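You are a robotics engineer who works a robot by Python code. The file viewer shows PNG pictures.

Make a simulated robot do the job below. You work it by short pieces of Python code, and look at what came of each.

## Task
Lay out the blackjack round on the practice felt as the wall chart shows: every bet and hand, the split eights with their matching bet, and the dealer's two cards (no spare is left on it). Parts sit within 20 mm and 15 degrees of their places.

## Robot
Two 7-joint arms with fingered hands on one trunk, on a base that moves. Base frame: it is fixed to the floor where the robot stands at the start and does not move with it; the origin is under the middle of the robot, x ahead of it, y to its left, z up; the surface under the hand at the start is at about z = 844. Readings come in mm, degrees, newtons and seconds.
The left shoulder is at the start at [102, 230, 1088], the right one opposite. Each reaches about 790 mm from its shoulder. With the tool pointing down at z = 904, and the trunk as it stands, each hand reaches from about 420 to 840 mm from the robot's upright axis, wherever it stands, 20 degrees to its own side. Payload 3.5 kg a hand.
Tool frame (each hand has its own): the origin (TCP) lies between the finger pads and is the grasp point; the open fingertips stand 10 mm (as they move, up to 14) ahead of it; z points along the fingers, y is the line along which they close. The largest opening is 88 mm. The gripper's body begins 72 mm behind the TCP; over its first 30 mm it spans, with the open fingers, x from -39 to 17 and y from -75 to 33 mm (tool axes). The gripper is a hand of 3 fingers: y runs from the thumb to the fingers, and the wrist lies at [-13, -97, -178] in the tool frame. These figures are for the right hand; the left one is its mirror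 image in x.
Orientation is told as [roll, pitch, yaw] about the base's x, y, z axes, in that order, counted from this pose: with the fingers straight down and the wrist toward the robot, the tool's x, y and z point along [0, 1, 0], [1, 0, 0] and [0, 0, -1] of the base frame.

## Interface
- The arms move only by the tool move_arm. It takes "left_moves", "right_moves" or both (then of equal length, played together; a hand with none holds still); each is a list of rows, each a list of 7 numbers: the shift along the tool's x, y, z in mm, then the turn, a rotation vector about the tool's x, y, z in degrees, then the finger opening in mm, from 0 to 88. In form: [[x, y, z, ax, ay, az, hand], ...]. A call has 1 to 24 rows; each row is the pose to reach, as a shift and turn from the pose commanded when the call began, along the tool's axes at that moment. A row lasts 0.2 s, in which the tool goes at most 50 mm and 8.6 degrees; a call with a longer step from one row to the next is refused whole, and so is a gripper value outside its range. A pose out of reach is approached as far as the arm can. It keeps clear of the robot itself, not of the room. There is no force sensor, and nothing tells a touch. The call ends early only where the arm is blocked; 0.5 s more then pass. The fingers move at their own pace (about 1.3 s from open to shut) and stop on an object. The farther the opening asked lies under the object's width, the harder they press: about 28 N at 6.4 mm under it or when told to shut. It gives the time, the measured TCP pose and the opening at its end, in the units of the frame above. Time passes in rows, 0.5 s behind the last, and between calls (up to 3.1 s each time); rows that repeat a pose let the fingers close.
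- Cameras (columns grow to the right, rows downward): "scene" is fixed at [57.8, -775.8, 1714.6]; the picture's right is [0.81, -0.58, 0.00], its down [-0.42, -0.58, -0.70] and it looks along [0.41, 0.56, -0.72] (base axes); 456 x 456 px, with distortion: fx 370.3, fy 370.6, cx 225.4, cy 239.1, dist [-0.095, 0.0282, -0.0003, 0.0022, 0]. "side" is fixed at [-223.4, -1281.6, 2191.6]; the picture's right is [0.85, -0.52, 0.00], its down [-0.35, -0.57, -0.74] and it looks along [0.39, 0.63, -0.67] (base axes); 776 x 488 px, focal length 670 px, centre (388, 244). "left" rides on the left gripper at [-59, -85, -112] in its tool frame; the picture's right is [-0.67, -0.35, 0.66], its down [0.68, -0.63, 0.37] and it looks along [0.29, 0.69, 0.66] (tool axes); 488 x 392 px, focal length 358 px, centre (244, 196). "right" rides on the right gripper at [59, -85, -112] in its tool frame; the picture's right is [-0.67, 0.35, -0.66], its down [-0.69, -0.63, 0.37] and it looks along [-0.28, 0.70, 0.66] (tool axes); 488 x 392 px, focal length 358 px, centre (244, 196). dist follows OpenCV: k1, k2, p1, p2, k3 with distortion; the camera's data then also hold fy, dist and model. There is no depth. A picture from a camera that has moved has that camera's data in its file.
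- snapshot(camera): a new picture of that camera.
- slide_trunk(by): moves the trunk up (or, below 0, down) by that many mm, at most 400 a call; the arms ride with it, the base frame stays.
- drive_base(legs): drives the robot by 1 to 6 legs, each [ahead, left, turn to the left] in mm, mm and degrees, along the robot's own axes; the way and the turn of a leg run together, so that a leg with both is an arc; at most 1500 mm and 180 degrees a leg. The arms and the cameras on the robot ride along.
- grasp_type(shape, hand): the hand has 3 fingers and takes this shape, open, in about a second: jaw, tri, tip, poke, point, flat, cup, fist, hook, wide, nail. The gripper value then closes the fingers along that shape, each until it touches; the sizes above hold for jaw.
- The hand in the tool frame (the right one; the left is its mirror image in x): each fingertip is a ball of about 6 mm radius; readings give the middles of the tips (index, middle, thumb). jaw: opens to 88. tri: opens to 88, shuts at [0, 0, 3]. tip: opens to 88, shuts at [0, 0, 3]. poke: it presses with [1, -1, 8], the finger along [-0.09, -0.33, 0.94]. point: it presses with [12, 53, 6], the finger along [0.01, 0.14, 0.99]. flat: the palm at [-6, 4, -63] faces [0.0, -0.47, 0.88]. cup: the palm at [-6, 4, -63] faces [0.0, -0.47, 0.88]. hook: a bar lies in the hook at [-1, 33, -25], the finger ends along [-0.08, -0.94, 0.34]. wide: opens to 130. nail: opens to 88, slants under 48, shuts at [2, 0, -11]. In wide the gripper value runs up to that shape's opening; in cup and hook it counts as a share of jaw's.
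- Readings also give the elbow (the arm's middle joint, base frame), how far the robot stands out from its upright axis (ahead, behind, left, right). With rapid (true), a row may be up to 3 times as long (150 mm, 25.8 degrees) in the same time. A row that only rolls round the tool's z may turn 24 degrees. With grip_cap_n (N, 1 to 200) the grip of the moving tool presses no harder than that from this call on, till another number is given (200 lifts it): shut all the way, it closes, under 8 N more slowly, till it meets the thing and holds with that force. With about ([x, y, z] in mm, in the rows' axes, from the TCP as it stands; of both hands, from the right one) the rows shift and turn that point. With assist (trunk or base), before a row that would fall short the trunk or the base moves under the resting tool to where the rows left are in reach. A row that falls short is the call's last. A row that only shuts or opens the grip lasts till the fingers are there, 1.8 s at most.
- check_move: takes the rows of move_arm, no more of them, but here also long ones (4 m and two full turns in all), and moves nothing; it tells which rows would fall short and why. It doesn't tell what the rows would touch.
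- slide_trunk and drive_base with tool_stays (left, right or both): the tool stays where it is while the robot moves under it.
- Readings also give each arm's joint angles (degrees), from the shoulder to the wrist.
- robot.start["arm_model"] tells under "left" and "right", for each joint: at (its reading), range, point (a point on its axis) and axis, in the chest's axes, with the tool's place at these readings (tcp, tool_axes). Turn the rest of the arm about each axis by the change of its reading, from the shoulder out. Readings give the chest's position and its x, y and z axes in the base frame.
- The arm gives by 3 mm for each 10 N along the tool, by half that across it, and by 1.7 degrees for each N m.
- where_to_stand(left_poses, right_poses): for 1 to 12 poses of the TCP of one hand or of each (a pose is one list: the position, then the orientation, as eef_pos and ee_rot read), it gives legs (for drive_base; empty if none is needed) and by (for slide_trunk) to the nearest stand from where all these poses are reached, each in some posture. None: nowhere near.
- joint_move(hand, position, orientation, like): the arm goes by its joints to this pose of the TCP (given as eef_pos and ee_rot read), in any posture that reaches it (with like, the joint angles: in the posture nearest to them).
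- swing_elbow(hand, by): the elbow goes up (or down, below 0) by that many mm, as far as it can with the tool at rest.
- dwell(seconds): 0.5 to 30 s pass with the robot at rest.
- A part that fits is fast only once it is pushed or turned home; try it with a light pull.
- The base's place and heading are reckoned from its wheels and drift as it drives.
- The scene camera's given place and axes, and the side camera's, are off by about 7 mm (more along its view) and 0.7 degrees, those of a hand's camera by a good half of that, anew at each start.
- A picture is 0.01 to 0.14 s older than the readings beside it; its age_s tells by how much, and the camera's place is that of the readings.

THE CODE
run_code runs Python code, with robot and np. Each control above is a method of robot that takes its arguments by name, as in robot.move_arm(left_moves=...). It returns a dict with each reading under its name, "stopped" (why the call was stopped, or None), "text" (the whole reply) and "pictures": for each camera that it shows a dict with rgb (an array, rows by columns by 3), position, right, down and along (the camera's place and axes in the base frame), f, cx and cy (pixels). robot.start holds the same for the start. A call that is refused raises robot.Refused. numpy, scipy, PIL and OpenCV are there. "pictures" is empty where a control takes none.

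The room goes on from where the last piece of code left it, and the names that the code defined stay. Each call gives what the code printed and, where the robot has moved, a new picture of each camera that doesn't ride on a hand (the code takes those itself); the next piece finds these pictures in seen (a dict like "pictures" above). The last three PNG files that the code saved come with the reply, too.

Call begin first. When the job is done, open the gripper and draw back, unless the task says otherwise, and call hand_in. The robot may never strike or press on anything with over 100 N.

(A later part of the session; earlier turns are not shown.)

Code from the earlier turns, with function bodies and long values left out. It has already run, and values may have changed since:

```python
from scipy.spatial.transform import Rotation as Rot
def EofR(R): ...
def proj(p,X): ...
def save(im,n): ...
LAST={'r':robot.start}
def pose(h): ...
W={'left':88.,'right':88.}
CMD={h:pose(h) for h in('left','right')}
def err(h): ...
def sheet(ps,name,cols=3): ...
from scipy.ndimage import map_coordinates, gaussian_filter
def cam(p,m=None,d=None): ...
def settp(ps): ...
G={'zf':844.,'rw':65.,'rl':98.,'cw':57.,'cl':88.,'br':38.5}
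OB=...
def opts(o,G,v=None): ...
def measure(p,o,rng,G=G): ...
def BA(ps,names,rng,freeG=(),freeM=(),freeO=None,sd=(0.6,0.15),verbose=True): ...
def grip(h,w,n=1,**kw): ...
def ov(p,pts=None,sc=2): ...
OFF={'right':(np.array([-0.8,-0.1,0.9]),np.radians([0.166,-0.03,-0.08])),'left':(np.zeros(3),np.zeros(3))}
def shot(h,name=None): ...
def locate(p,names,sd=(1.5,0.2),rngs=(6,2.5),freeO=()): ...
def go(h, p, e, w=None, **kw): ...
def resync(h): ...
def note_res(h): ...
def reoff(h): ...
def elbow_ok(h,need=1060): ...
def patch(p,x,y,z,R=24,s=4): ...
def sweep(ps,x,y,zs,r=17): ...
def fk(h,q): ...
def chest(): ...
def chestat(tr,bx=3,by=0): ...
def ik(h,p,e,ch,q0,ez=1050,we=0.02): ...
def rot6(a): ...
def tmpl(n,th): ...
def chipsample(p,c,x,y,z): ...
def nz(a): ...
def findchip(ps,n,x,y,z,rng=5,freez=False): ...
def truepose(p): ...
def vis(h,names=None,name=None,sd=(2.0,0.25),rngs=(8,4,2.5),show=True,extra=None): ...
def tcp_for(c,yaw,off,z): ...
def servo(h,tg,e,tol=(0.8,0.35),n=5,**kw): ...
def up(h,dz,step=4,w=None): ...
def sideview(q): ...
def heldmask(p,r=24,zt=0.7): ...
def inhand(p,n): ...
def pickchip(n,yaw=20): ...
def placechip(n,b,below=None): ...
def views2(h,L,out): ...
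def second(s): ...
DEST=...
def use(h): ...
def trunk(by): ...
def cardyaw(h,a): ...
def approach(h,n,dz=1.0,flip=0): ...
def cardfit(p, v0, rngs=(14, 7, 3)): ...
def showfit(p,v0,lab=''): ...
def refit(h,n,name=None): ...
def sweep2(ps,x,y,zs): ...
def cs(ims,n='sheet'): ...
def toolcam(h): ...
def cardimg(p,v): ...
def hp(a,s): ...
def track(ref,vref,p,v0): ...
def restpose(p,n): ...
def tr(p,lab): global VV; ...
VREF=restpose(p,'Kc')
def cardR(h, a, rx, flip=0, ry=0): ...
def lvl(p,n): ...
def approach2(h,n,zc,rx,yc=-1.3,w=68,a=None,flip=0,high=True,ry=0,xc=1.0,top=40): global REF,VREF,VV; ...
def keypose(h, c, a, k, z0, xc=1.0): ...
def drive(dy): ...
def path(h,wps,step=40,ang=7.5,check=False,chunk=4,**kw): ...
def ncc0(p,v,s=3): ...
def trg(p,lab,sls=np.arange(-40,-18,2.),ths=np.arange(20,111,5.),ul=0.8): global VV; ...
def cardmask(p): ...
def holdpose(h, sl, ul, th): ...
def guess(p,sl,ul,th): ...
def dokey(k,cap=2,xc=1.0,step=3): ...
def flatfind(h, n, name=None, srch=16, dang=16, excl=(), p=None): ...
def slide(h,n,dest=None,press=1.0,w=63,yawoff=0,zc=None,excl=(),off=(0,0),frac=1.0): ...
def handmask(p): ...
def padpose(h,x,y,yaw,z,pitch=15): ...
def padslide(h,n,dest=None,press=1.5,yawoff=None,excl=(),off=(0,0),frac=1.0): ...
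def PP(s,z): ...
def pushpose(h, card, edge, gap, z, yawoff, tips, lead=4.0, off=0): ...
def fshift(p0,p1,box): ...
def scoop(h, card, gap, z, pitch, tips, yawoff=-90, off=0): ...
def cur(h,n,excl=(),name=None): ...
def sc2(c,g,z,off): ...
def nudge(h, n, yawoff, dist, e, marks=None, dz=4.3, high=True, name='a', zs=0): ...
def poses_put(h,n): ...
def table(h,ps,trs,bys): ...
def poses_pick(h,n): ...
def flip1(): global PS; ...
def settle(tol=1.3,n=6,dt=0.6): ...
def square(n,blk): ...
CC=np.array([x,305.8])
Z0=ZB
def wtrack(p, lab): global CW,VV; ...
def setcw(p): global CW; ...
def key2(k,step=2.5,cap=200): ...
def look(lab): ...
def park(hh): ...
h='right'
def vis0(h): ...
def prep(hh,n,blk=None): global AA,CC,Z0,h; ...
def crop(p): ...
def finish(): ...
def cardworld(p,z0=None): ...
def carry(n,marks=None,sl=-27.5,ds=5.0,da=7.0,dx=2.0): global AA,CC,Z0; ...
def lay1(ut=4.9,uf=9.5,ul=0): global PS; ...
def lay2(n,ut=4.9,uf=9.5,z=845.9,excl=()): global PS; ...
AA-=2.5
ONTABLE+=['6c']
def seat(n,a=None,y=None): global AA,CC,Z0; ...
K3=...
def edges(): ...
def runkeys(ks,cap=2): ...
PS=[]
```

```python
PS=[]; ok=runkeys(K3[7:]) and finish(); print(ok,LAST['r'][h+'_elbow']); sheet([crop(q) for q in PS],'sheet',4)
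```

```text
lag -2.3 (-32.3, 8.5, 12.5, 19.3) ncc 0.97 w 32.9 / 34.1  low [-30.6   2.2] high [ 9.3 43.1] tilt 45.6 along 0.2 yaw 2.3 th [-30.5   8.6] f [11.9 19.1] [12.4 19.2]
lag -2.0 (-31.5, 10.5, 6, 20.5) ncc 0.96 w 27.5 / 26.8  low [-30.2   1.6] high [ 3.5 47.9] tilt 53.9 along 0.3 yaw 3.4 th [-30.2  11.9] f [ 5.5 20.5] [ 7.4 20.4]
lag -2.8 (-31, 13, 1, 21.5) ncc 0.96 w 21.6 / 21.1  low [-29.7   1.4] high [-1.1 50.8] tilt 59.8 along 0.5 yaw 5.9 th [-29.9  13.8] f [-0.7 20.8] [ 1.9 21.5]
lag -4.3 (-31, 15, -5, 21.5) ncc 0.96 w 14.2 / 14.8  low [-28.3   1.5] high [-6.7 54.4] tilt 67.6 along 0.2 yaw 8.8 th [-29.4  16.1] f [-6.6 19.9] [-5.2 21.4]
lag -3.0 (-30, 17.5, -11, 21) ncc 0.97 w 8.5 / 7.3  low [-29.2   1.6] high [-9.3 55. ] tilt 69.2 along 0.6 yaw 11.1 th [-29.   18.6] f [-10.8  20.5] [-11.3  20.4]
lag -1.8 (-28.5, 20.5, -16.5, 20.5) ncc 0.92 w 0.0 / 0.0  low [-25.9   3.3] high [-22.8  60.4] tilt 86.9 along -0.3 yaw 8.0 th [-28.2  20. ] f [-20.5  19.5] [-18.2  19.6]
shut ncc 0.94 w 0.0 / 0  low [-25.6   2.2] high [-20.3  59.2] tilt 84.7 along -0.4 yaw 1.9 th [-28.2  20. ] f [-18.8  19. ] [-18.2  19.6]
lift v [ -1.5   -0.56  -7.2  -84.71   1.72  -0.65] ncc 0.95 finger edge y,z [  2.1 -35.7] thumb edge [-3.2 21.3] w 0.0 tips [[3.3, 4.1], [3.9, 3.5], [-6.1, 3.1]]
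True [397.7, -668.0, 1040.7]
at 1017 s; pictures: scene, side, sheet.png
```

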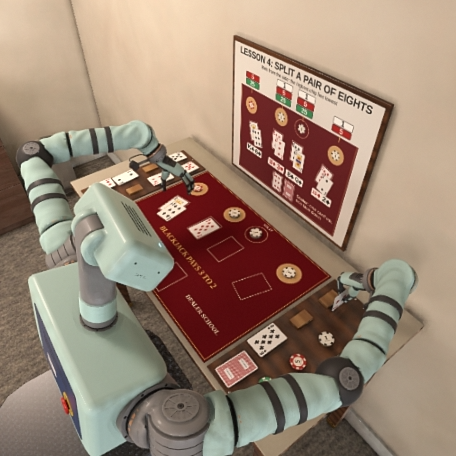

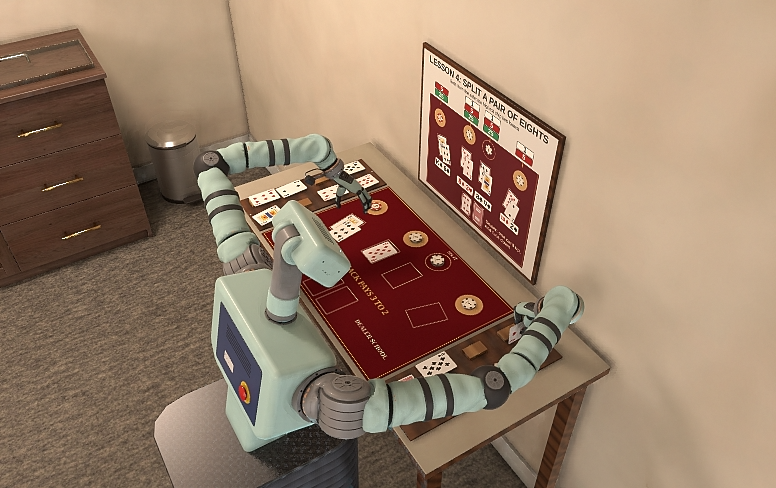

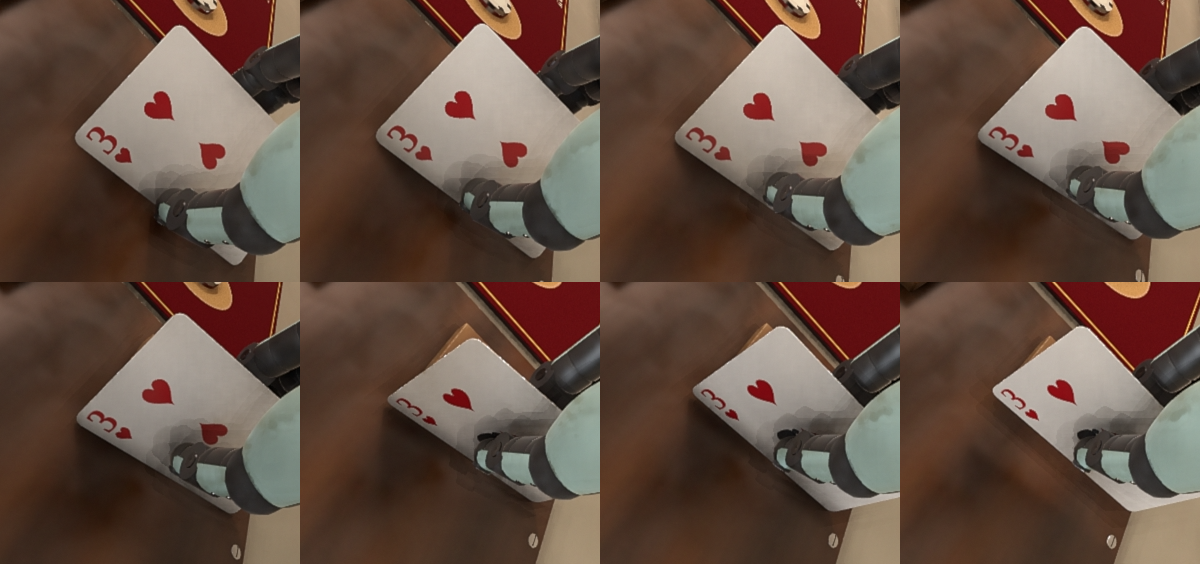

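```python
ONTABLE=[k for k in ONTABLE if k!='3h']
up(h,70,20); go(h,[540,-440,965],[0,0,88],step=30); trunk(50); drive(350); vis0(h)
p=carry('3h',ds=3.5,da=7,dx=0)
```

```text
chest [29.5, -341.9, 1124.8] elbows [128.1, 184.2, 1196.8] [354.4, -723.6, 1111.5]
[1.3, 5.2, 0.7] [602.0, 230.0, 595.0, 456.0] chest axes: [[0.9852, 0.0094, -0.171], [-0.0097, 1.0, -0.001], [0.171, 0.0027, 0.9853]]
vis [ 540.56  -88.26 1011.88] [-0.26 -0.48 88.15] read [ 544.2  -84.  1014.3] n 60 med 0.41 sd [0.58 0.26 0.55] w 0.0
vis [492.36 -47.95 948.73] [-1.12  6.98 81.81] read [496.4 -42.4 947.8] n 75 med 0.26 sd [0.33 0.19 0.49] w 0.0
over v [ -1.88   0.63  -6.73 -83.98   1.63   0.23] ncc 0.847 finger edge y,z [  3.6 -35.2] thumb edge [-2.4 21.7] w 0.0 tips [[3.3, 4.1], [3.9, 3.5], [-5.3, 1.6]]
vis [491.55 -47.9  873.48] [-1.5   6.21 82.4 ] read [493.8 -44.3 870.6] n 39 med 0.31 sd [0.49 0.67 0.72] w 0.0
low v [ -1.99   0.91  -6.32 -83.09   1.2    0.79] ncc 0.969 finger edge y,z [  4.3 -34.7] thumb edge [-2.5 22.1] w 0.0 tips [[3.3, 4.1], [3.9, 3.5], [-5.3, 1.6]]
  low [-26.9   6.4] high [-13.9  62.1] tilt 76.9 along 0.0 yaw -7.4 th [-27.4  27. ] f [-19.1  23.4] [-18.6  24.3]
[340.0, -368.8, 1041.7]
at 1029 s; pictures: scene, side, a.png
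```

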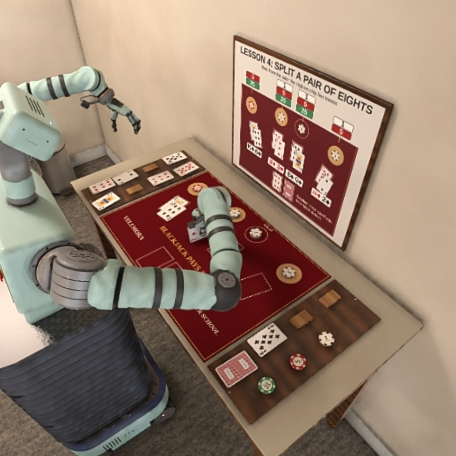

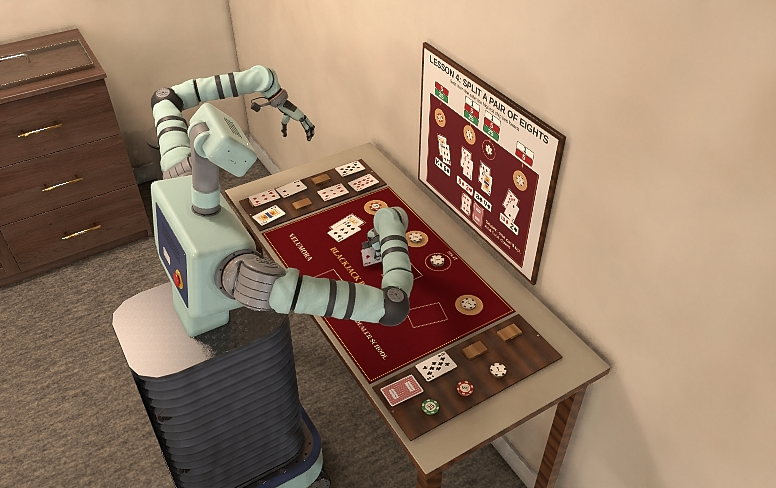

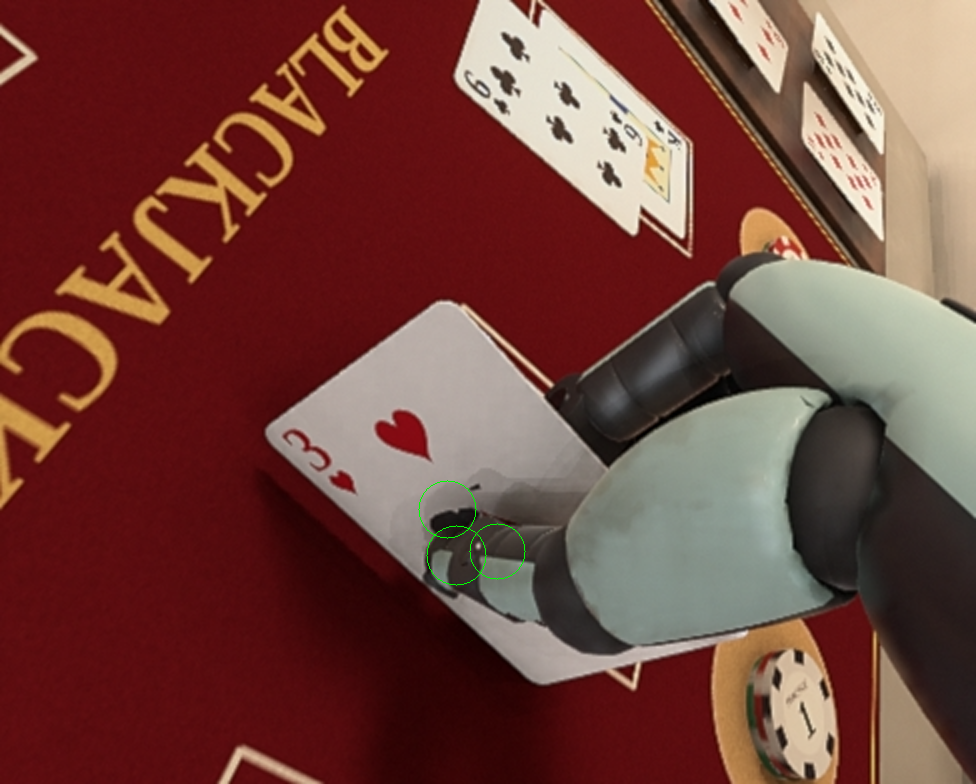

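```python
def clean(): return [k for k in ONTABLE if not(k in DEST and OB[k]['v'][3]<850)]
for mk in(clean(),clean()+['6c']):
    p=vis(h,mk,extra=cardmask,rngs=(6,3,2.5),sd=(2,.3))
print(OB['6c']['v'],OB['Kc']['v']); cardworld(p)
```

```text
vis [491.48 -47.78 873.63] [-1.5   6.2  82.42] read [493.8 -44.3 870.6] n 5 med 0.03 sd [1.34 1.75 1.29] w 0.0
vis [491.37 -48.86 873.61] [-1.22  5.99 82.46] read [493.8 -44.3 870.6] n 21 med 0.18 sd [0.53 0.78 0.84] w 0.0
[477.13211092 125.29526535  10.38030724 846.4       ] [499.0738885  146.86712053  13.77357668 845.9       ]
  low [-27.8   6.5] high [-15.   62.2] tilt 77.1 along 0.1 yaw -7.4 th [-28.4  27.1] f [-20.   23.6] [-19.5  24.4]
at 1029 s; pictures: none, as the robot has not moved
```

```python
OFF[h]=(OFF[h][0]-[0,0,0.6],OFF[h][1])
lay1(); print(err(h),LAST['r'][h+'_elbow'])
```

```text
loose ncc 0.97 w 0.5 / 4  low [-29.6   1. ] high [-9.7 54.4] tilt 69.0 along 0.6 yaw 7.4 th [-30.1  20.7] f [-14.8  16.1] [-14.2  16.7]
(-32, 15, -12.8, 15.5) ncc 0.99 w 8.1 / 7.2  low [-32.3   1.1] high [-5.  50.9] tilt 60.5 along 0.5 yaw 7.3 th [-33.1  15.7] f [-13.2  14.9] [-12.1  14.8]
(-32.5, 10, -11, 12) ncc 0.99 w 8.1 / 7.2  low [-27.7   1.1] high [-7.2 54.3] tilt 68.4 along 0.4 yaw 7.1 th [-32.5  10.7] f [-12.5  11.3] [-11.4  11.3]
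(-32.3, 4.9, -7, 9.3) ncc 0.99 w 14.4 / 13.7  low [-27.8  -2.4] high [-6.5 50.4] tilt 67.4 along 0.4 yaw 7.5 th [-32.3   5.3] f [-7.8  8.9] [-7.9  9.1]
(-32.2, 4.9, -1, 9.5) ncc 0.99 w 20.5 / 19.5  low [-29.   -2.7] high [ 0.4 45.9] tilt 58.1 along 1.5 yaw 6.7 th [-33.    4.7] f [-0.6  9. ] [-1.2  9.2]
(-32, 4.9, 5, 9.5) ncc 0.99 w 24.8 / 25.3  low [-29.6  -3. ] high [ 7.5 39.7] tilt 48.2 along 2.3 yaw 6.4 th [-33.1   3.9] f [5.2 8.7] [4.9 8.8]
(-32, 4.9, 11, 9.5) ncc 0.99 w 33.1 / 31.2  low [-31.2  -2.1] high [11.6 34.8] tilt 40.2 along 1.9 yaw 4.9 th [-33.3   4.7] f [10.9  9.1] [10.4  9.3]
(array([1.2, 1.8, 3.1]), array([-0.26, -0.04,  0.17])) [322.1, -379.6, 1003.6]
at 1038 s; pictures: scene, side, sheet.png
```

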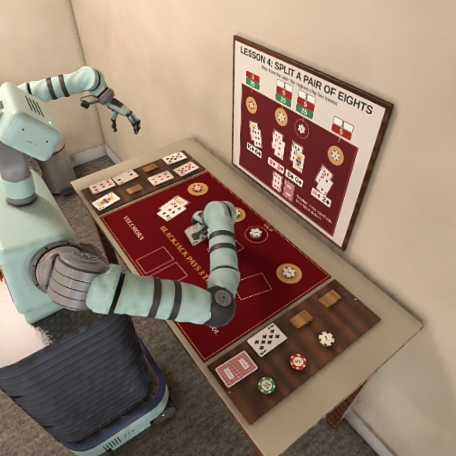

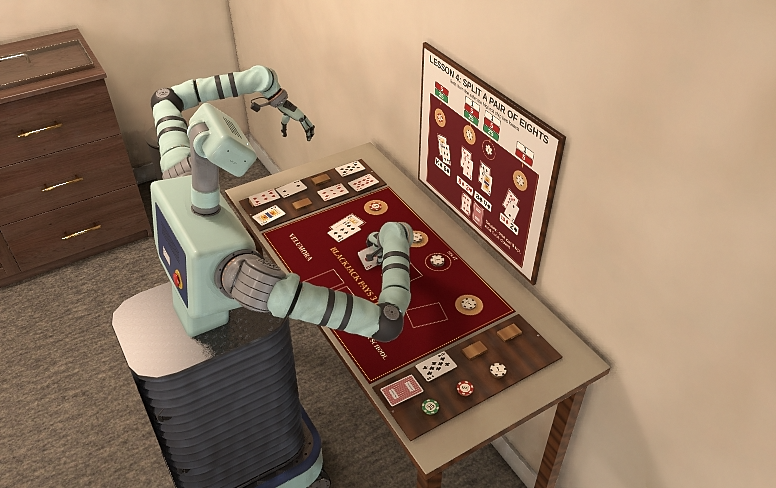

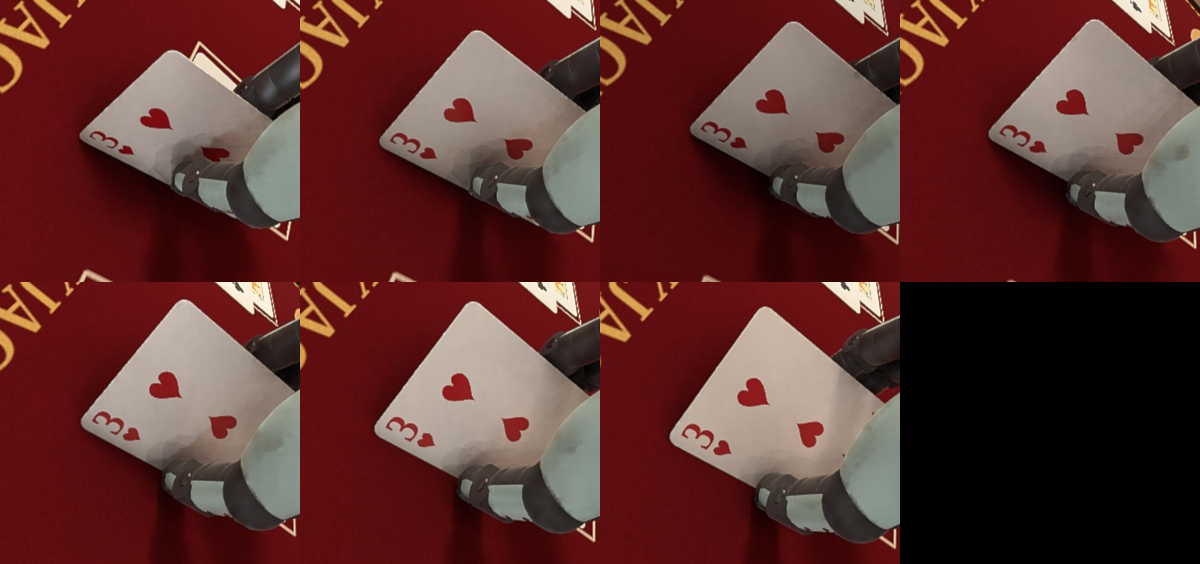

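```python
AA-=1
lay2('3h',ut=6.4,uf=10.5,z=846.4,excl=('8d','Kc'))
```

```text
17 ncc 0.99 w 38.9 / 37.2  low [-33.   -1.3] high [16.1 26.1] tilt 28.6 along 1.9 yaw 3.8 th [-35.1   5.7] f [16.5  9.7] [16.3  9.1]
23 ncc 0.98 w 44.4 / 43.2  low [-33.7  -1.2] high [19.2 18.1] tilt 19.7 along 2.6 yaw 2.9 th [-34.5   7.3] f [22.5  9.8] [22.  9.]
29 ncc 0.98 w 49.3 / 49.1  low [-33.8  -0.8] high [20.9 12.8] tilt 13.8 along 1.9 yaw 2.2 th [-34.5   7.2] f [28.7 10.4] [29.5  9.3]
35 ncc 0.99 w 55.1 / 55.1  low [-34.2  -0.3] high [22.1  0.2] tilt 0.5 along 1.3 yaw 2.1 th [-34.    7.2] f [34.9 10.4] [35.9  9.1]
40 ncc 0.99 w 61.7 / 60.1  low [-34.5  -0.5] high [21.8  0.3] tilt 0.8 along 1.0 yaw 2.1 th [-33.    6.2] f [40.  10.5] [39.5  9. ]
tracker [494.1 -32.5   2.1 846.4]
3h at [492.2 -33.    1.9 846.4] error [-3.9 -3.1  1.8] pts 14 med 0.08
at 1045 s; pictures: scene, side, a.png, sheet.png
```

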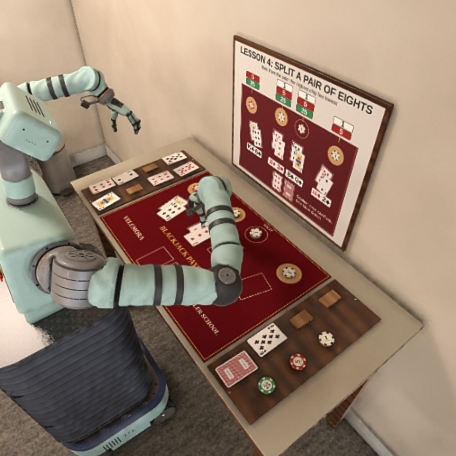

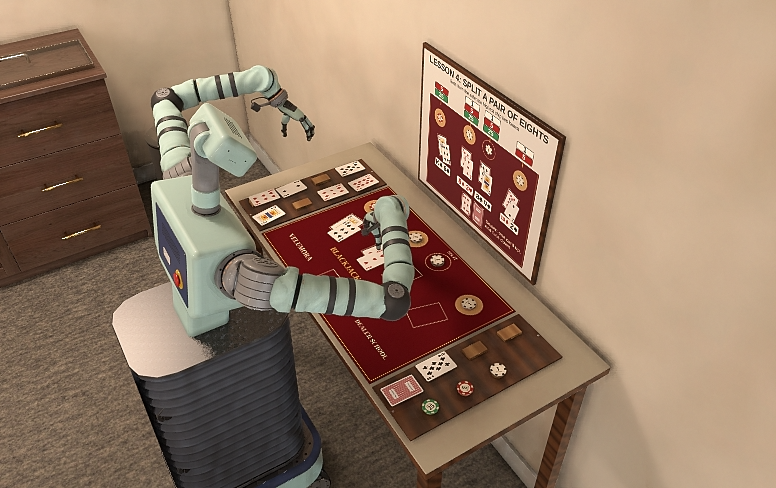

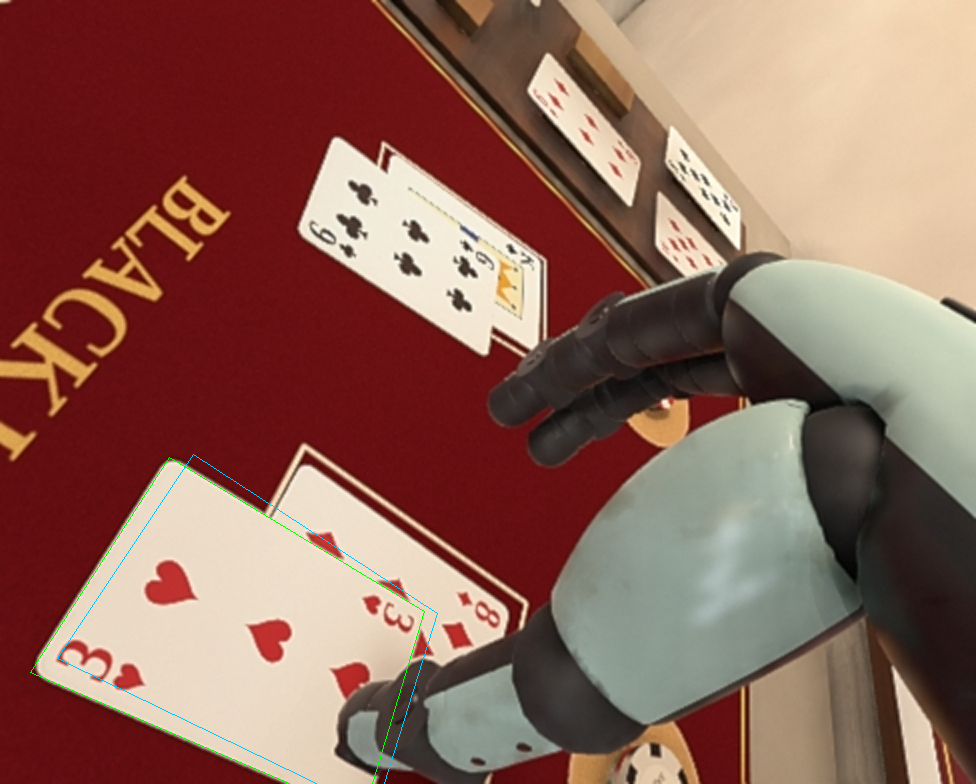

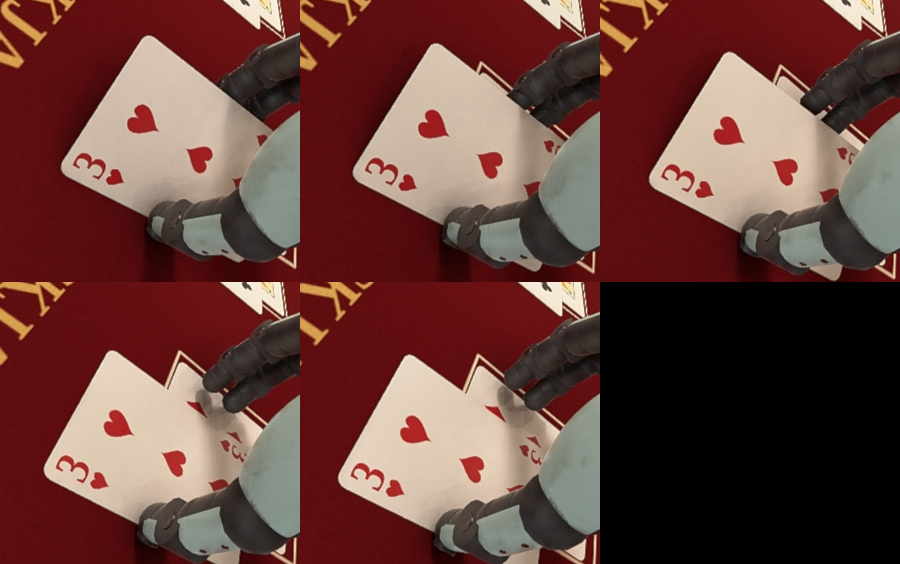

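```python
ONTABLE=[k for k in ONTABLE if k not in('Kc','8d')]+['3h']
def prep(hh,n):
    global h
    h=hh; use(h); x,y,a,z=OB[n]['v']
    if CMD[h][0][2]<935: up(h,940-CMD[h][0][2],25)
    R=cardR(h,a,-0.2,0,0); go(h,[x,y,945],R,68,step=35,grip_cap_n=200); elbow_ok(h,1075); vis0(h)
    go(h,[x,y,900],R,step=20); vis(h,show=False); refit(h,n)
    p=seat(n)
    t,R,w=keypose(h,CC,AA,(-32.5,7.9,8,19.5),Z0); print(path(h,[(t-OFF[h][0],R,68)],check=True)['text'][:22],LAST['r'][h+'_joint angles'])
    return p
by=LAST['r']['robot x, y, heading'][1]
up(h,40,20); go(h,[470,by-200,975],[0,0,90],68,step=35); drive(-235-by)
p=prep('right','8c'); print(LAST['r']['right_elbow'])
```

```text
[7.2, -239.2, 0.6] [536.0, 230.0, 597.0, 546.0] chest axes: [[0.9853, 0.0113, -0.1707], [-0.0121, 0.9999, -0.0034], [0.1706, 0.0054, 0.9853]]
vis [ 427.1  -462.35  945.35] [ 1.3  -0.15 92.19] read [ 419.4 -458.3  945.2] n 32 med 0.31 sd [0.64 0.25 0.84] w 68.6
8c was [ 4.209e+02 -4.566e+02  5.000e-01  8.567e+02] now [ 420.8 -454.7  857.5] 1.9 tilt 1.1 21 0.09
rest pose in tool [-1.25  0.19  0.84 -0.2  -0.08 -0.14] cardfit [ 0.15 -0.09  4.    3.81 19.94 -9.65] elbow 1061.8
lag [-1.3 -2.5  0.2]
every row is in reach
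 [40.4, 75.6, -38.2, 117.7, 122.5, -71.0, -31.3]
[207.7, -741.6, 1061.8]
at 1055 s; pictures: scene, side, a.png
```

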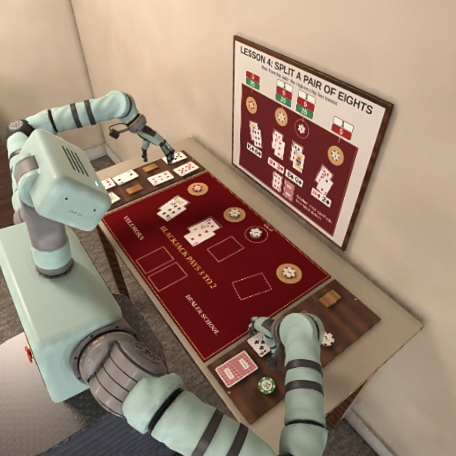

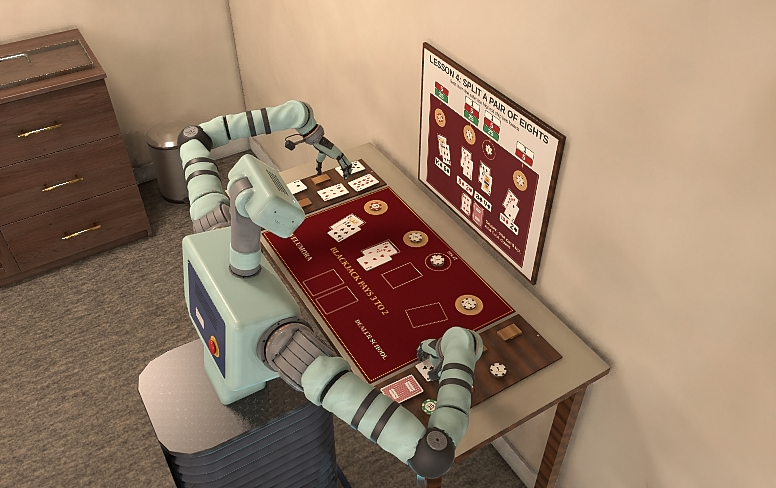

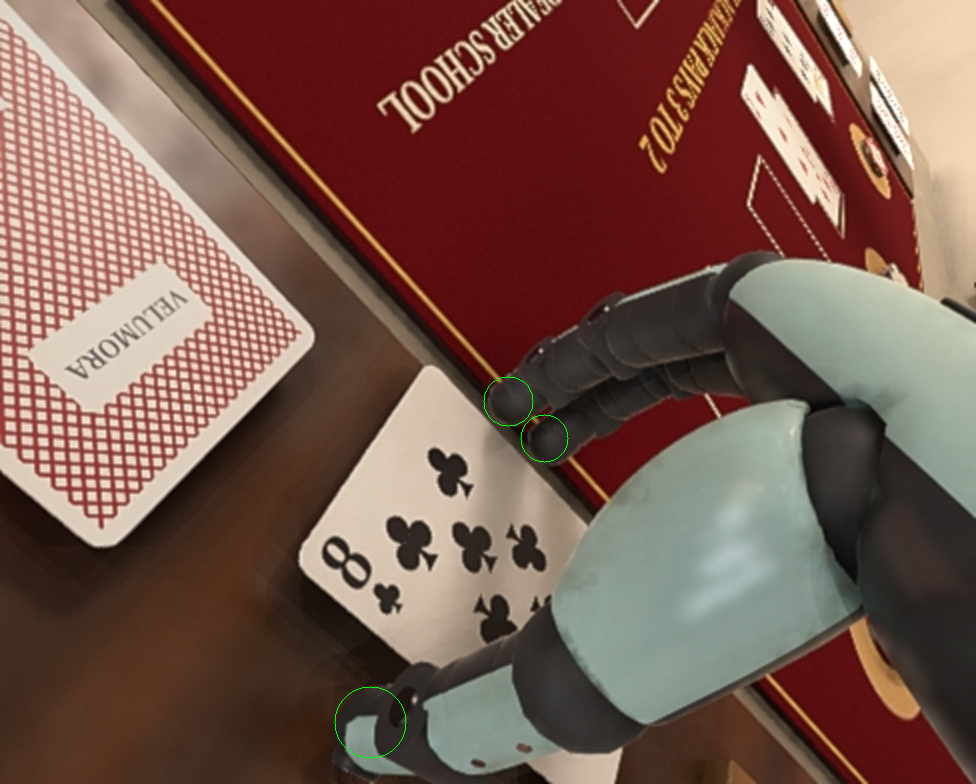

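```python
up(h,50,12)
print({k:(OB[k]['t'],np.round(OB[k]['v'],1).tolist()) for k in ONTABLE})
p=shot(h,'a'); print(p['read'][0],EofR(p['read'][1]),p['tp'][0],EofR(p['tp'][1]))
```

```text
{'SP': ('rect', [525.0, -130.9, 0.2]), 'S3': ('rect', [500.7, -294.0, -13.8]), 'DU': ('rect', [320.4, -39.8, 0.2]), 'DD': ('rect', [320.8, -119.6, 0.3]), 'B1': ('disk', [619.0, 175.8]), 'B2': ('disk', [644.5, -18.8]), 'B3': ('disk', [620.7, -323.5]), 'BS': ('ring', [644.8, -138.6, 37.0]), '8c': ('card', [420.8, -454.7, 1.9, 856.7]), 'fd': ('card', [309.4, -473.6, -1.7, 856.9]), '8s': ('card', [644.9, 392.3, -0.7, 856.3]), '10d': ('card', [643.8, 298.8, 4.9, 856.3]), '6d': ('card', [533.3, 305.4, -1.0, 856.6]), '2s': ('card', [425.3, 393.4, 4.5, 856.9]), '6h': ('card', [330.1, 396.4, -0.2, 856.8]), 'Qs': ('card', [305.5, 304.4, 10.0, 857.0]), '6c': ('card', [477.1, 125.3, 10.4, 846.4]), '3h': ('card', [492.2, -33.0, 1.9, 846.4])}
[ 412.7 -453.4  909.5] [-1.7  0.4 90.7] [ 419.51836105 -454.90662528  907.56181281] [7.51659199e-02 1.99948479e-01 9.18083197e+01]
at 1057 s; pictures: scene, side, a.png
```

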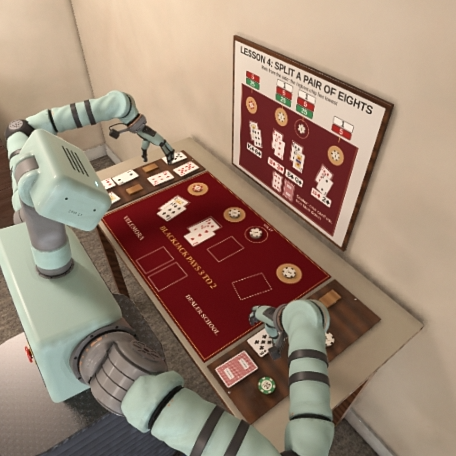

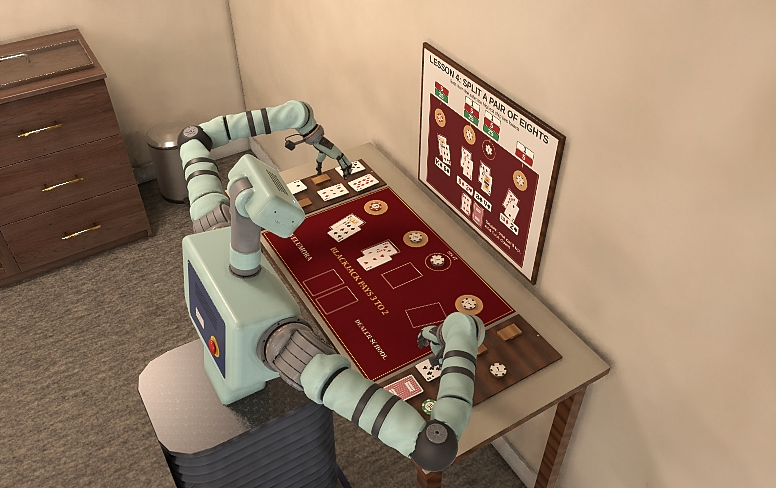

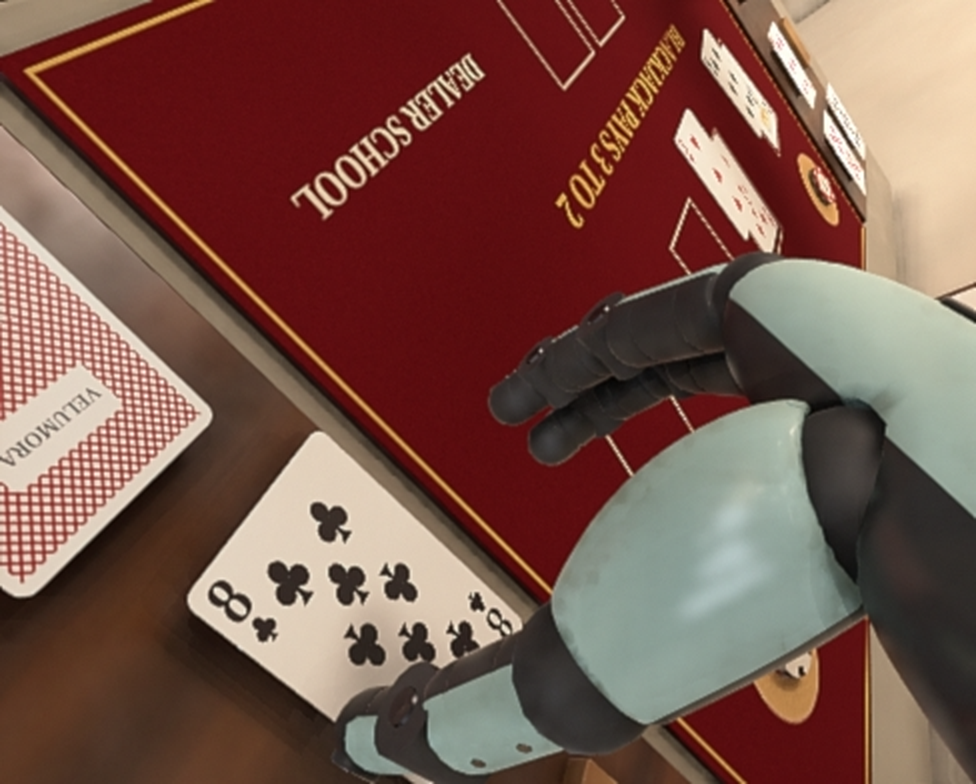

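```python
OB['8c']['v']=np.array([420.9,-456.6,0.5,856.7])
def coarse(h,names=None,R_=21):
    t,R=pose(h); OFF[h]=(t-CMD[h][0],Rot.from_matrix(R@CMD[h][1].T).as_rotvec())
    p=shot(h); mk=p['mask']|(cardmask(p) if W[h]==0 else 0); c=cam(p); g=gaussian_filter(p['rgb'][...,1].astype(float),1.3); Xs,Ns,Ts=[],[],[]
    for n in names or ONTABLE:
        X,N=opts(OB[n],G); d=np.linalg.norm(X-c['position'],axis=1); ok=((c['position'][2]-X[:,2])/d>.3)&(d<560)&((X-c['position'])@c['along']>50)
        Xs.append(X[ok]); Ns.append(N[ok]); Ts.append(np.full(ok.sum(),OB[n]['t'] in('rect','ring')))
    X,N,T=np.vstack(Xs),np.vstack(Ns),np.concatenate(Ts); t0=p['tp'][0]
    def samp(Y):
        u=proj(c,Y); ok=(u.min(-1)>1)&(u[...,0]<486)&(u[...,1]<390); u=np.clip(np.round(u),0,[487,391]).astype(int); return g[u[...,1],u[...,0]],ok&(mk[u[...,1],u[...,0]]==0)
    res=[]; D0=np.array([[a,b,0] for a in np.arange(-R_,R_+.1,1.5) for b in np.arange(-R_,R_+.1,1.5)])
    for da in np.arange(-1.5,1.6,.5):
        Rz=Rot.from_euler('z',-da,degrees=True)
        for dz in(-2,0.5,3):
            Y=Rz.apply(X-t0)+t0-(D0+[0,0,dz])[:,None]; gi,o1=samp(Y-2.2*N); go_,o2=samp(Y+2.2*N); gm,_=samp(Y)
            s=(np.where(T,np.clip(2*(gm-np.maximum(gi,go_)),-40,80),np.clip(gi-go_,-40,80))*(o1&o2)).sum(1); k=s.argmax(); res.append((s[k],da,D0[k]+[0,0,dz]))
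    s,da,d=max(res,key=lambda a:a[0]); print('coarse',round(s),da,d,end=' ')
    OFF[h]=(OFF[h][0]+d,(Rot.from_euler('z',da,degrees=True)*Rot.from_rotvec(OFF[h][1])).as_rotvec())
def vis0(h):
    coarse(h); return vis(h,rngs=(6,4,2.5),sd=(2,.35),extra=cardmask if W[h]==0 else None)
up(h,35,20); p=vis0(h); save(ov(p),'a')
x,y,a,z=OB['8c']['v']; go(h,[x,y,900],cardR(h,a,-0.2,0,0),step=20); vis(h,rngs=(5,2.5)); refit(h,'8c','b')
```

```text
coarse 3583 -0.5 [-9.  -3.   0.5] vis [ 403.8  -458.33  945.41] [-1.7   0.39 89.99] read [ 414.2 -453.8  944.2] n 49 med 0.13 sd [0.21 0.16 0.62] w 68.6
vis [ 420.75 -456.63  899.58] [ 0.2   0.24 90.6 ] read [ 430.3 -452.8  899.3] n 36 med 0.16 sd [0.12 0.23 0.49] w 68.6
8c was [ 4.209e+02 -4.566e+02  5.000e-01  8.567e+02] now [ 421.2 -456.3  856.5] 0.5 tilt 0.5 41 0.03
at 1059 s; pictures: scene, side, a.png, b.png
```

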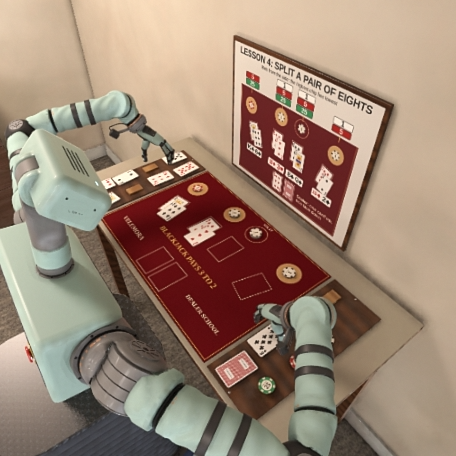

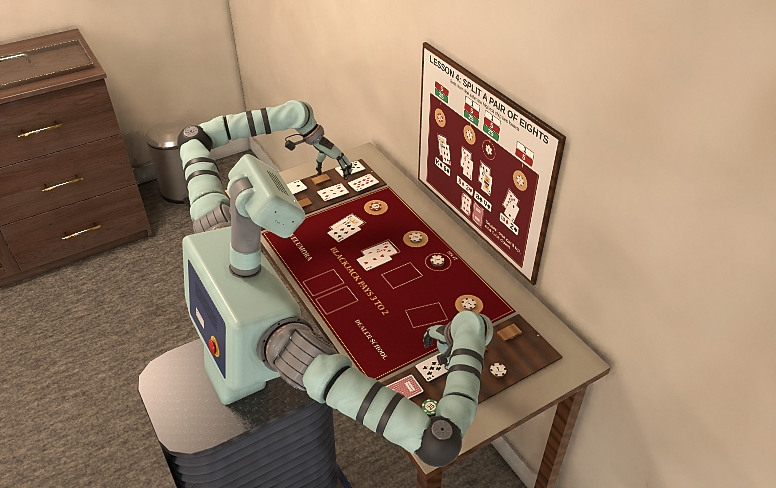

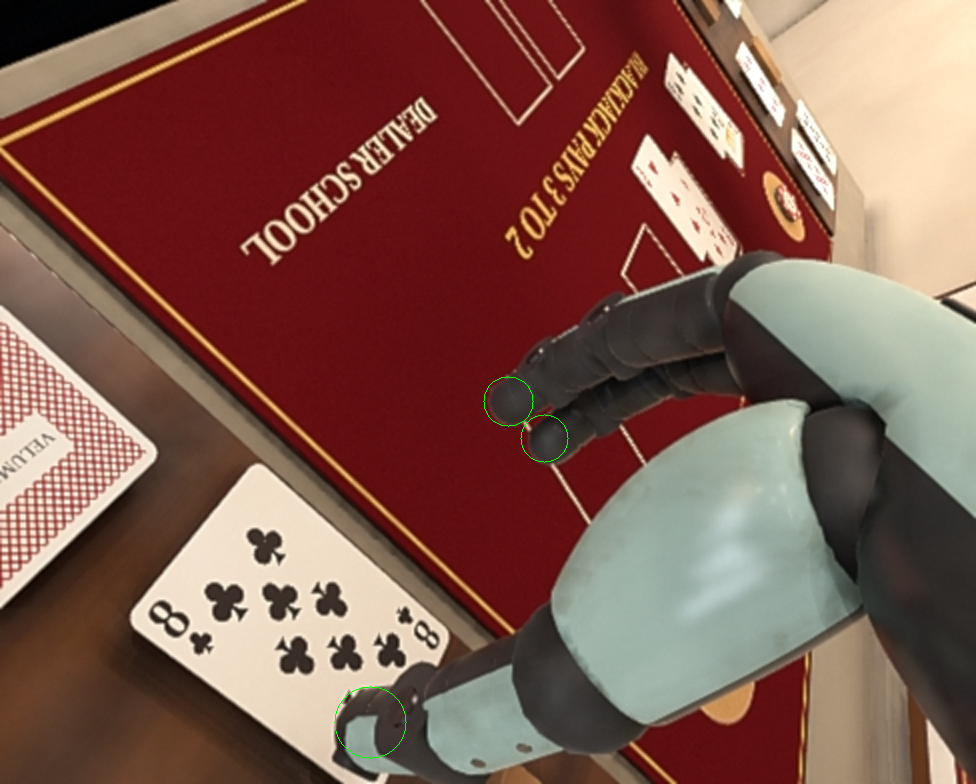

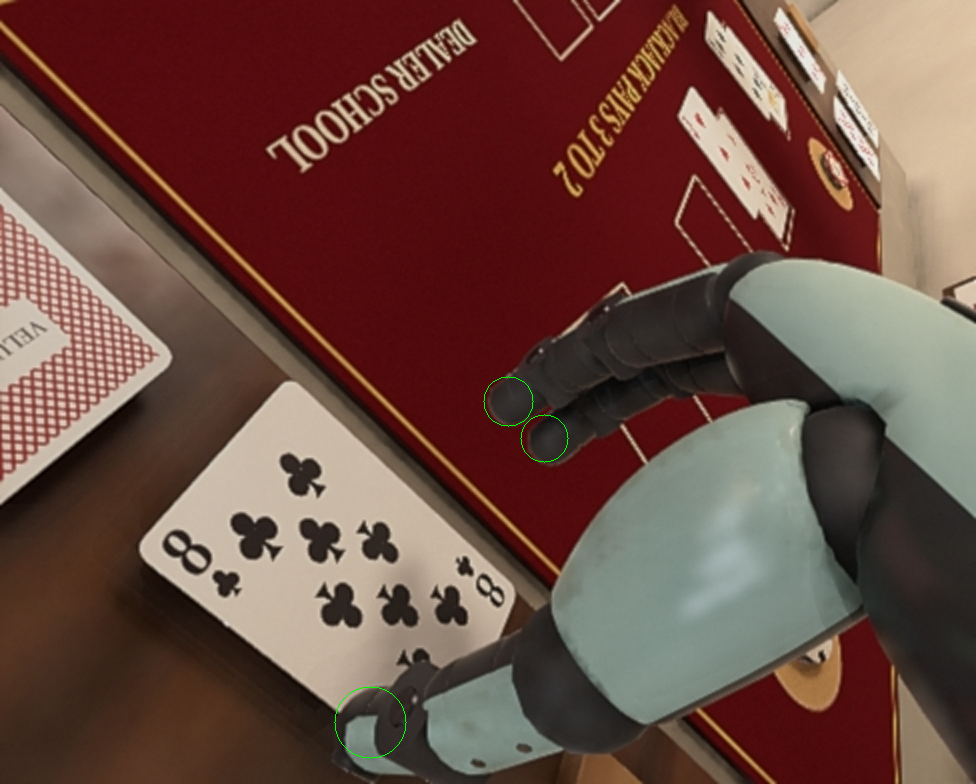

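```python
K4=[(-35.7,12.3,35.5,7.0),(-34.3,11.3,32,7.0),(-33.8,9.5,29,7.0),(-33.5,8.0,26.2,8.0),(-33,7.7,23,15),(-33,7.8,19.3,19),(-32.5,7.8,16.2,19),(-32.3,8.5,12.5,19.3),(-31.5,10.5,6,20.5),(-31,13,1,21.5),(-31,15,-5,21.5),(-30,17.5,-11,21)]
def seatok(p):
    v=cardfit(p,VREF)[0]; return np.abs(v-VREF)[:3].max()<1.2 and np.abs(v-VREF)[3:].max()<2.5 and abs(VREF[2]-1)<0.9
p=seat('8c'); PS=[]
if seatok(p): ok=runkeys(K4[:7]); sheet([crop(q) for q in PS],'sheet',4)
```

```text
rest pose in tool [-1.36  0.63  1.3  -0.19 -0.02 -0.06] cardfit [-1.33  0.65  1.23 -0.15  0.02 -0.11] elbow 1053.5
lag [-0.5 -2.4 -0.5]
lag -0.8 (-35.7, 12.3, 35.5, 7.0) ncc 1.0 w 60.1 / 59.4  low [-28.5  10.1] high [28.7  9.9] tilt -0.2 along 0.1 yaw 0.1 th [-35.9  12. ] f [36.2  6.1] [36.9  7. ]
lag -0.4 (-34.3, 11.3, 32, 7.0) ncc 1.0 w 57.5 / 54.4  low [-30.1   9.5] high [27.1  9.8] tilt 0.3 along 0.2 yaw 0.4 th [-35.5  11.4] f [32.5  6.5] [35.9  6.8]
lag -0.5 (-33.8, 9.5, 29, 7.0) ncc 1.0 w 57.9 / 50.8  low [-30.7   9.6] high [26.4 11.3] tilt 1.7 along 0.1 yaw 1.2 th [-36.8   9.6] f [31.4  6.4] [34.9  6.3]
STOP
at 1069 s; pictures: scene, side, a.png, sheet.png
```

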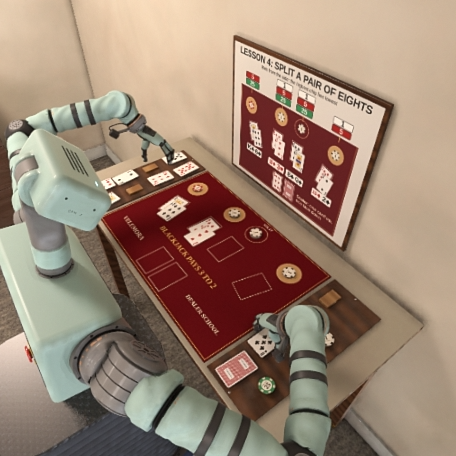

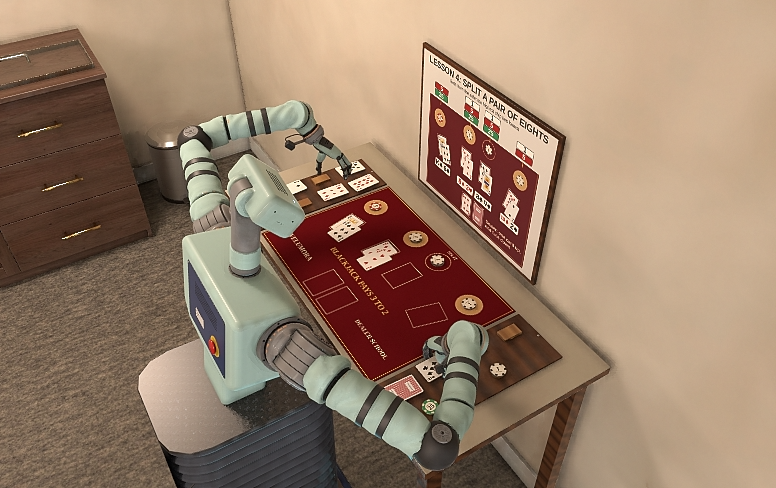

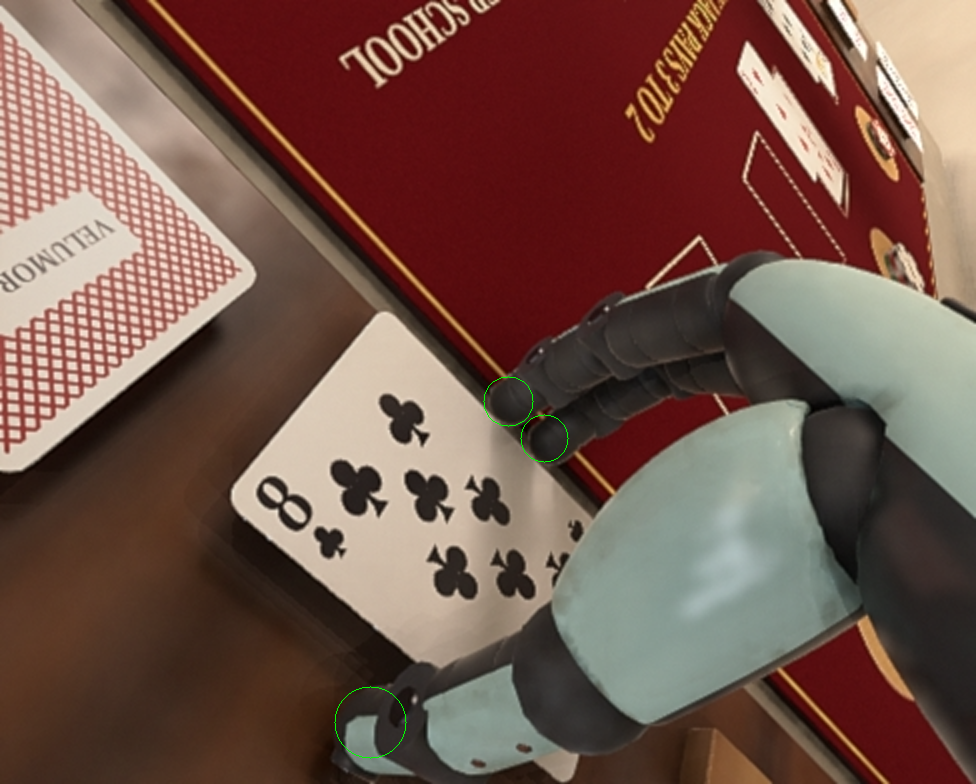

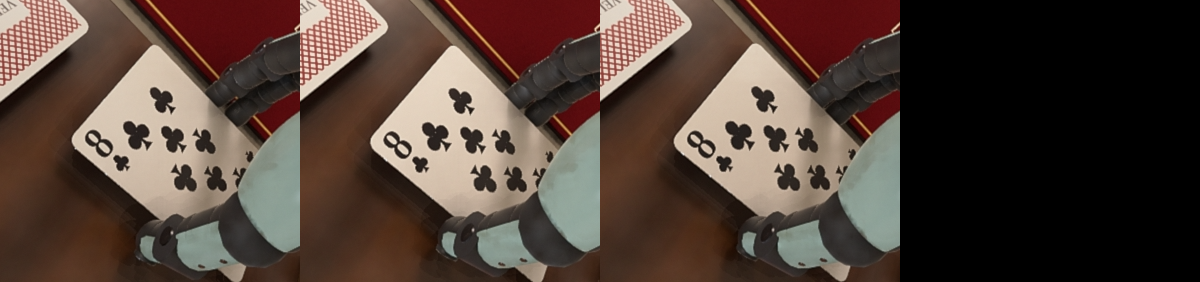

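```python
PS=[]; key2((-36.5,12.3,36.5,8.6)); look('reopen')
ok=runkeys([(-35,12.3,34.5,8.4),(-34.3,11.5,31.5,7.9),(-33.8,9.8,28.8,7.6)]); sheet([crop(q) for q in PS],'sheet',4)
```

```text
reopen ncc 1.0 w 60.5 / 61.1  low [-29.4   9.8] high [27.8  9.5] tilt -0.3 along 0.2 yaw 1.4 th [-35.4  12.6] f [37.   7.7] [36.2  7.9]
lag -1.3 (-35, 12.3, 34.5, 8.4) ncc 1.0 w 57.9 / 57.6  low [-29.7  10.4] high [27.5 10.1] tilt -0.3 along -0.3 yaw 1.4 th [-35.1  12.2] f [34.2  7.5] [34.9  8.5]
lag -1.1 (-34.3, 11.5, 31.5, 7.9) ncc 1.0 w 53.4 / 53.9  low [-28.9  10. ] high [27.8 17. ] tilt 7.1 along 0.6 yaw 2.5 th [-33.6  11.2] f [31.2  7.5] [31.1  8.1]
lag -1.2 (-33.8, 9.8, 28.8, 7.6) ncc 0.99 w 49.5 / 50.6  low [-27.5   8.8] high [27.5 23.9] tilt 15.3 along 1.0 yaw 3.6 th [-33.1   9.4] f [29.2  7.1] [28.4  7.9]
at 1073 s; pictures: scene, side, sheet.png
```

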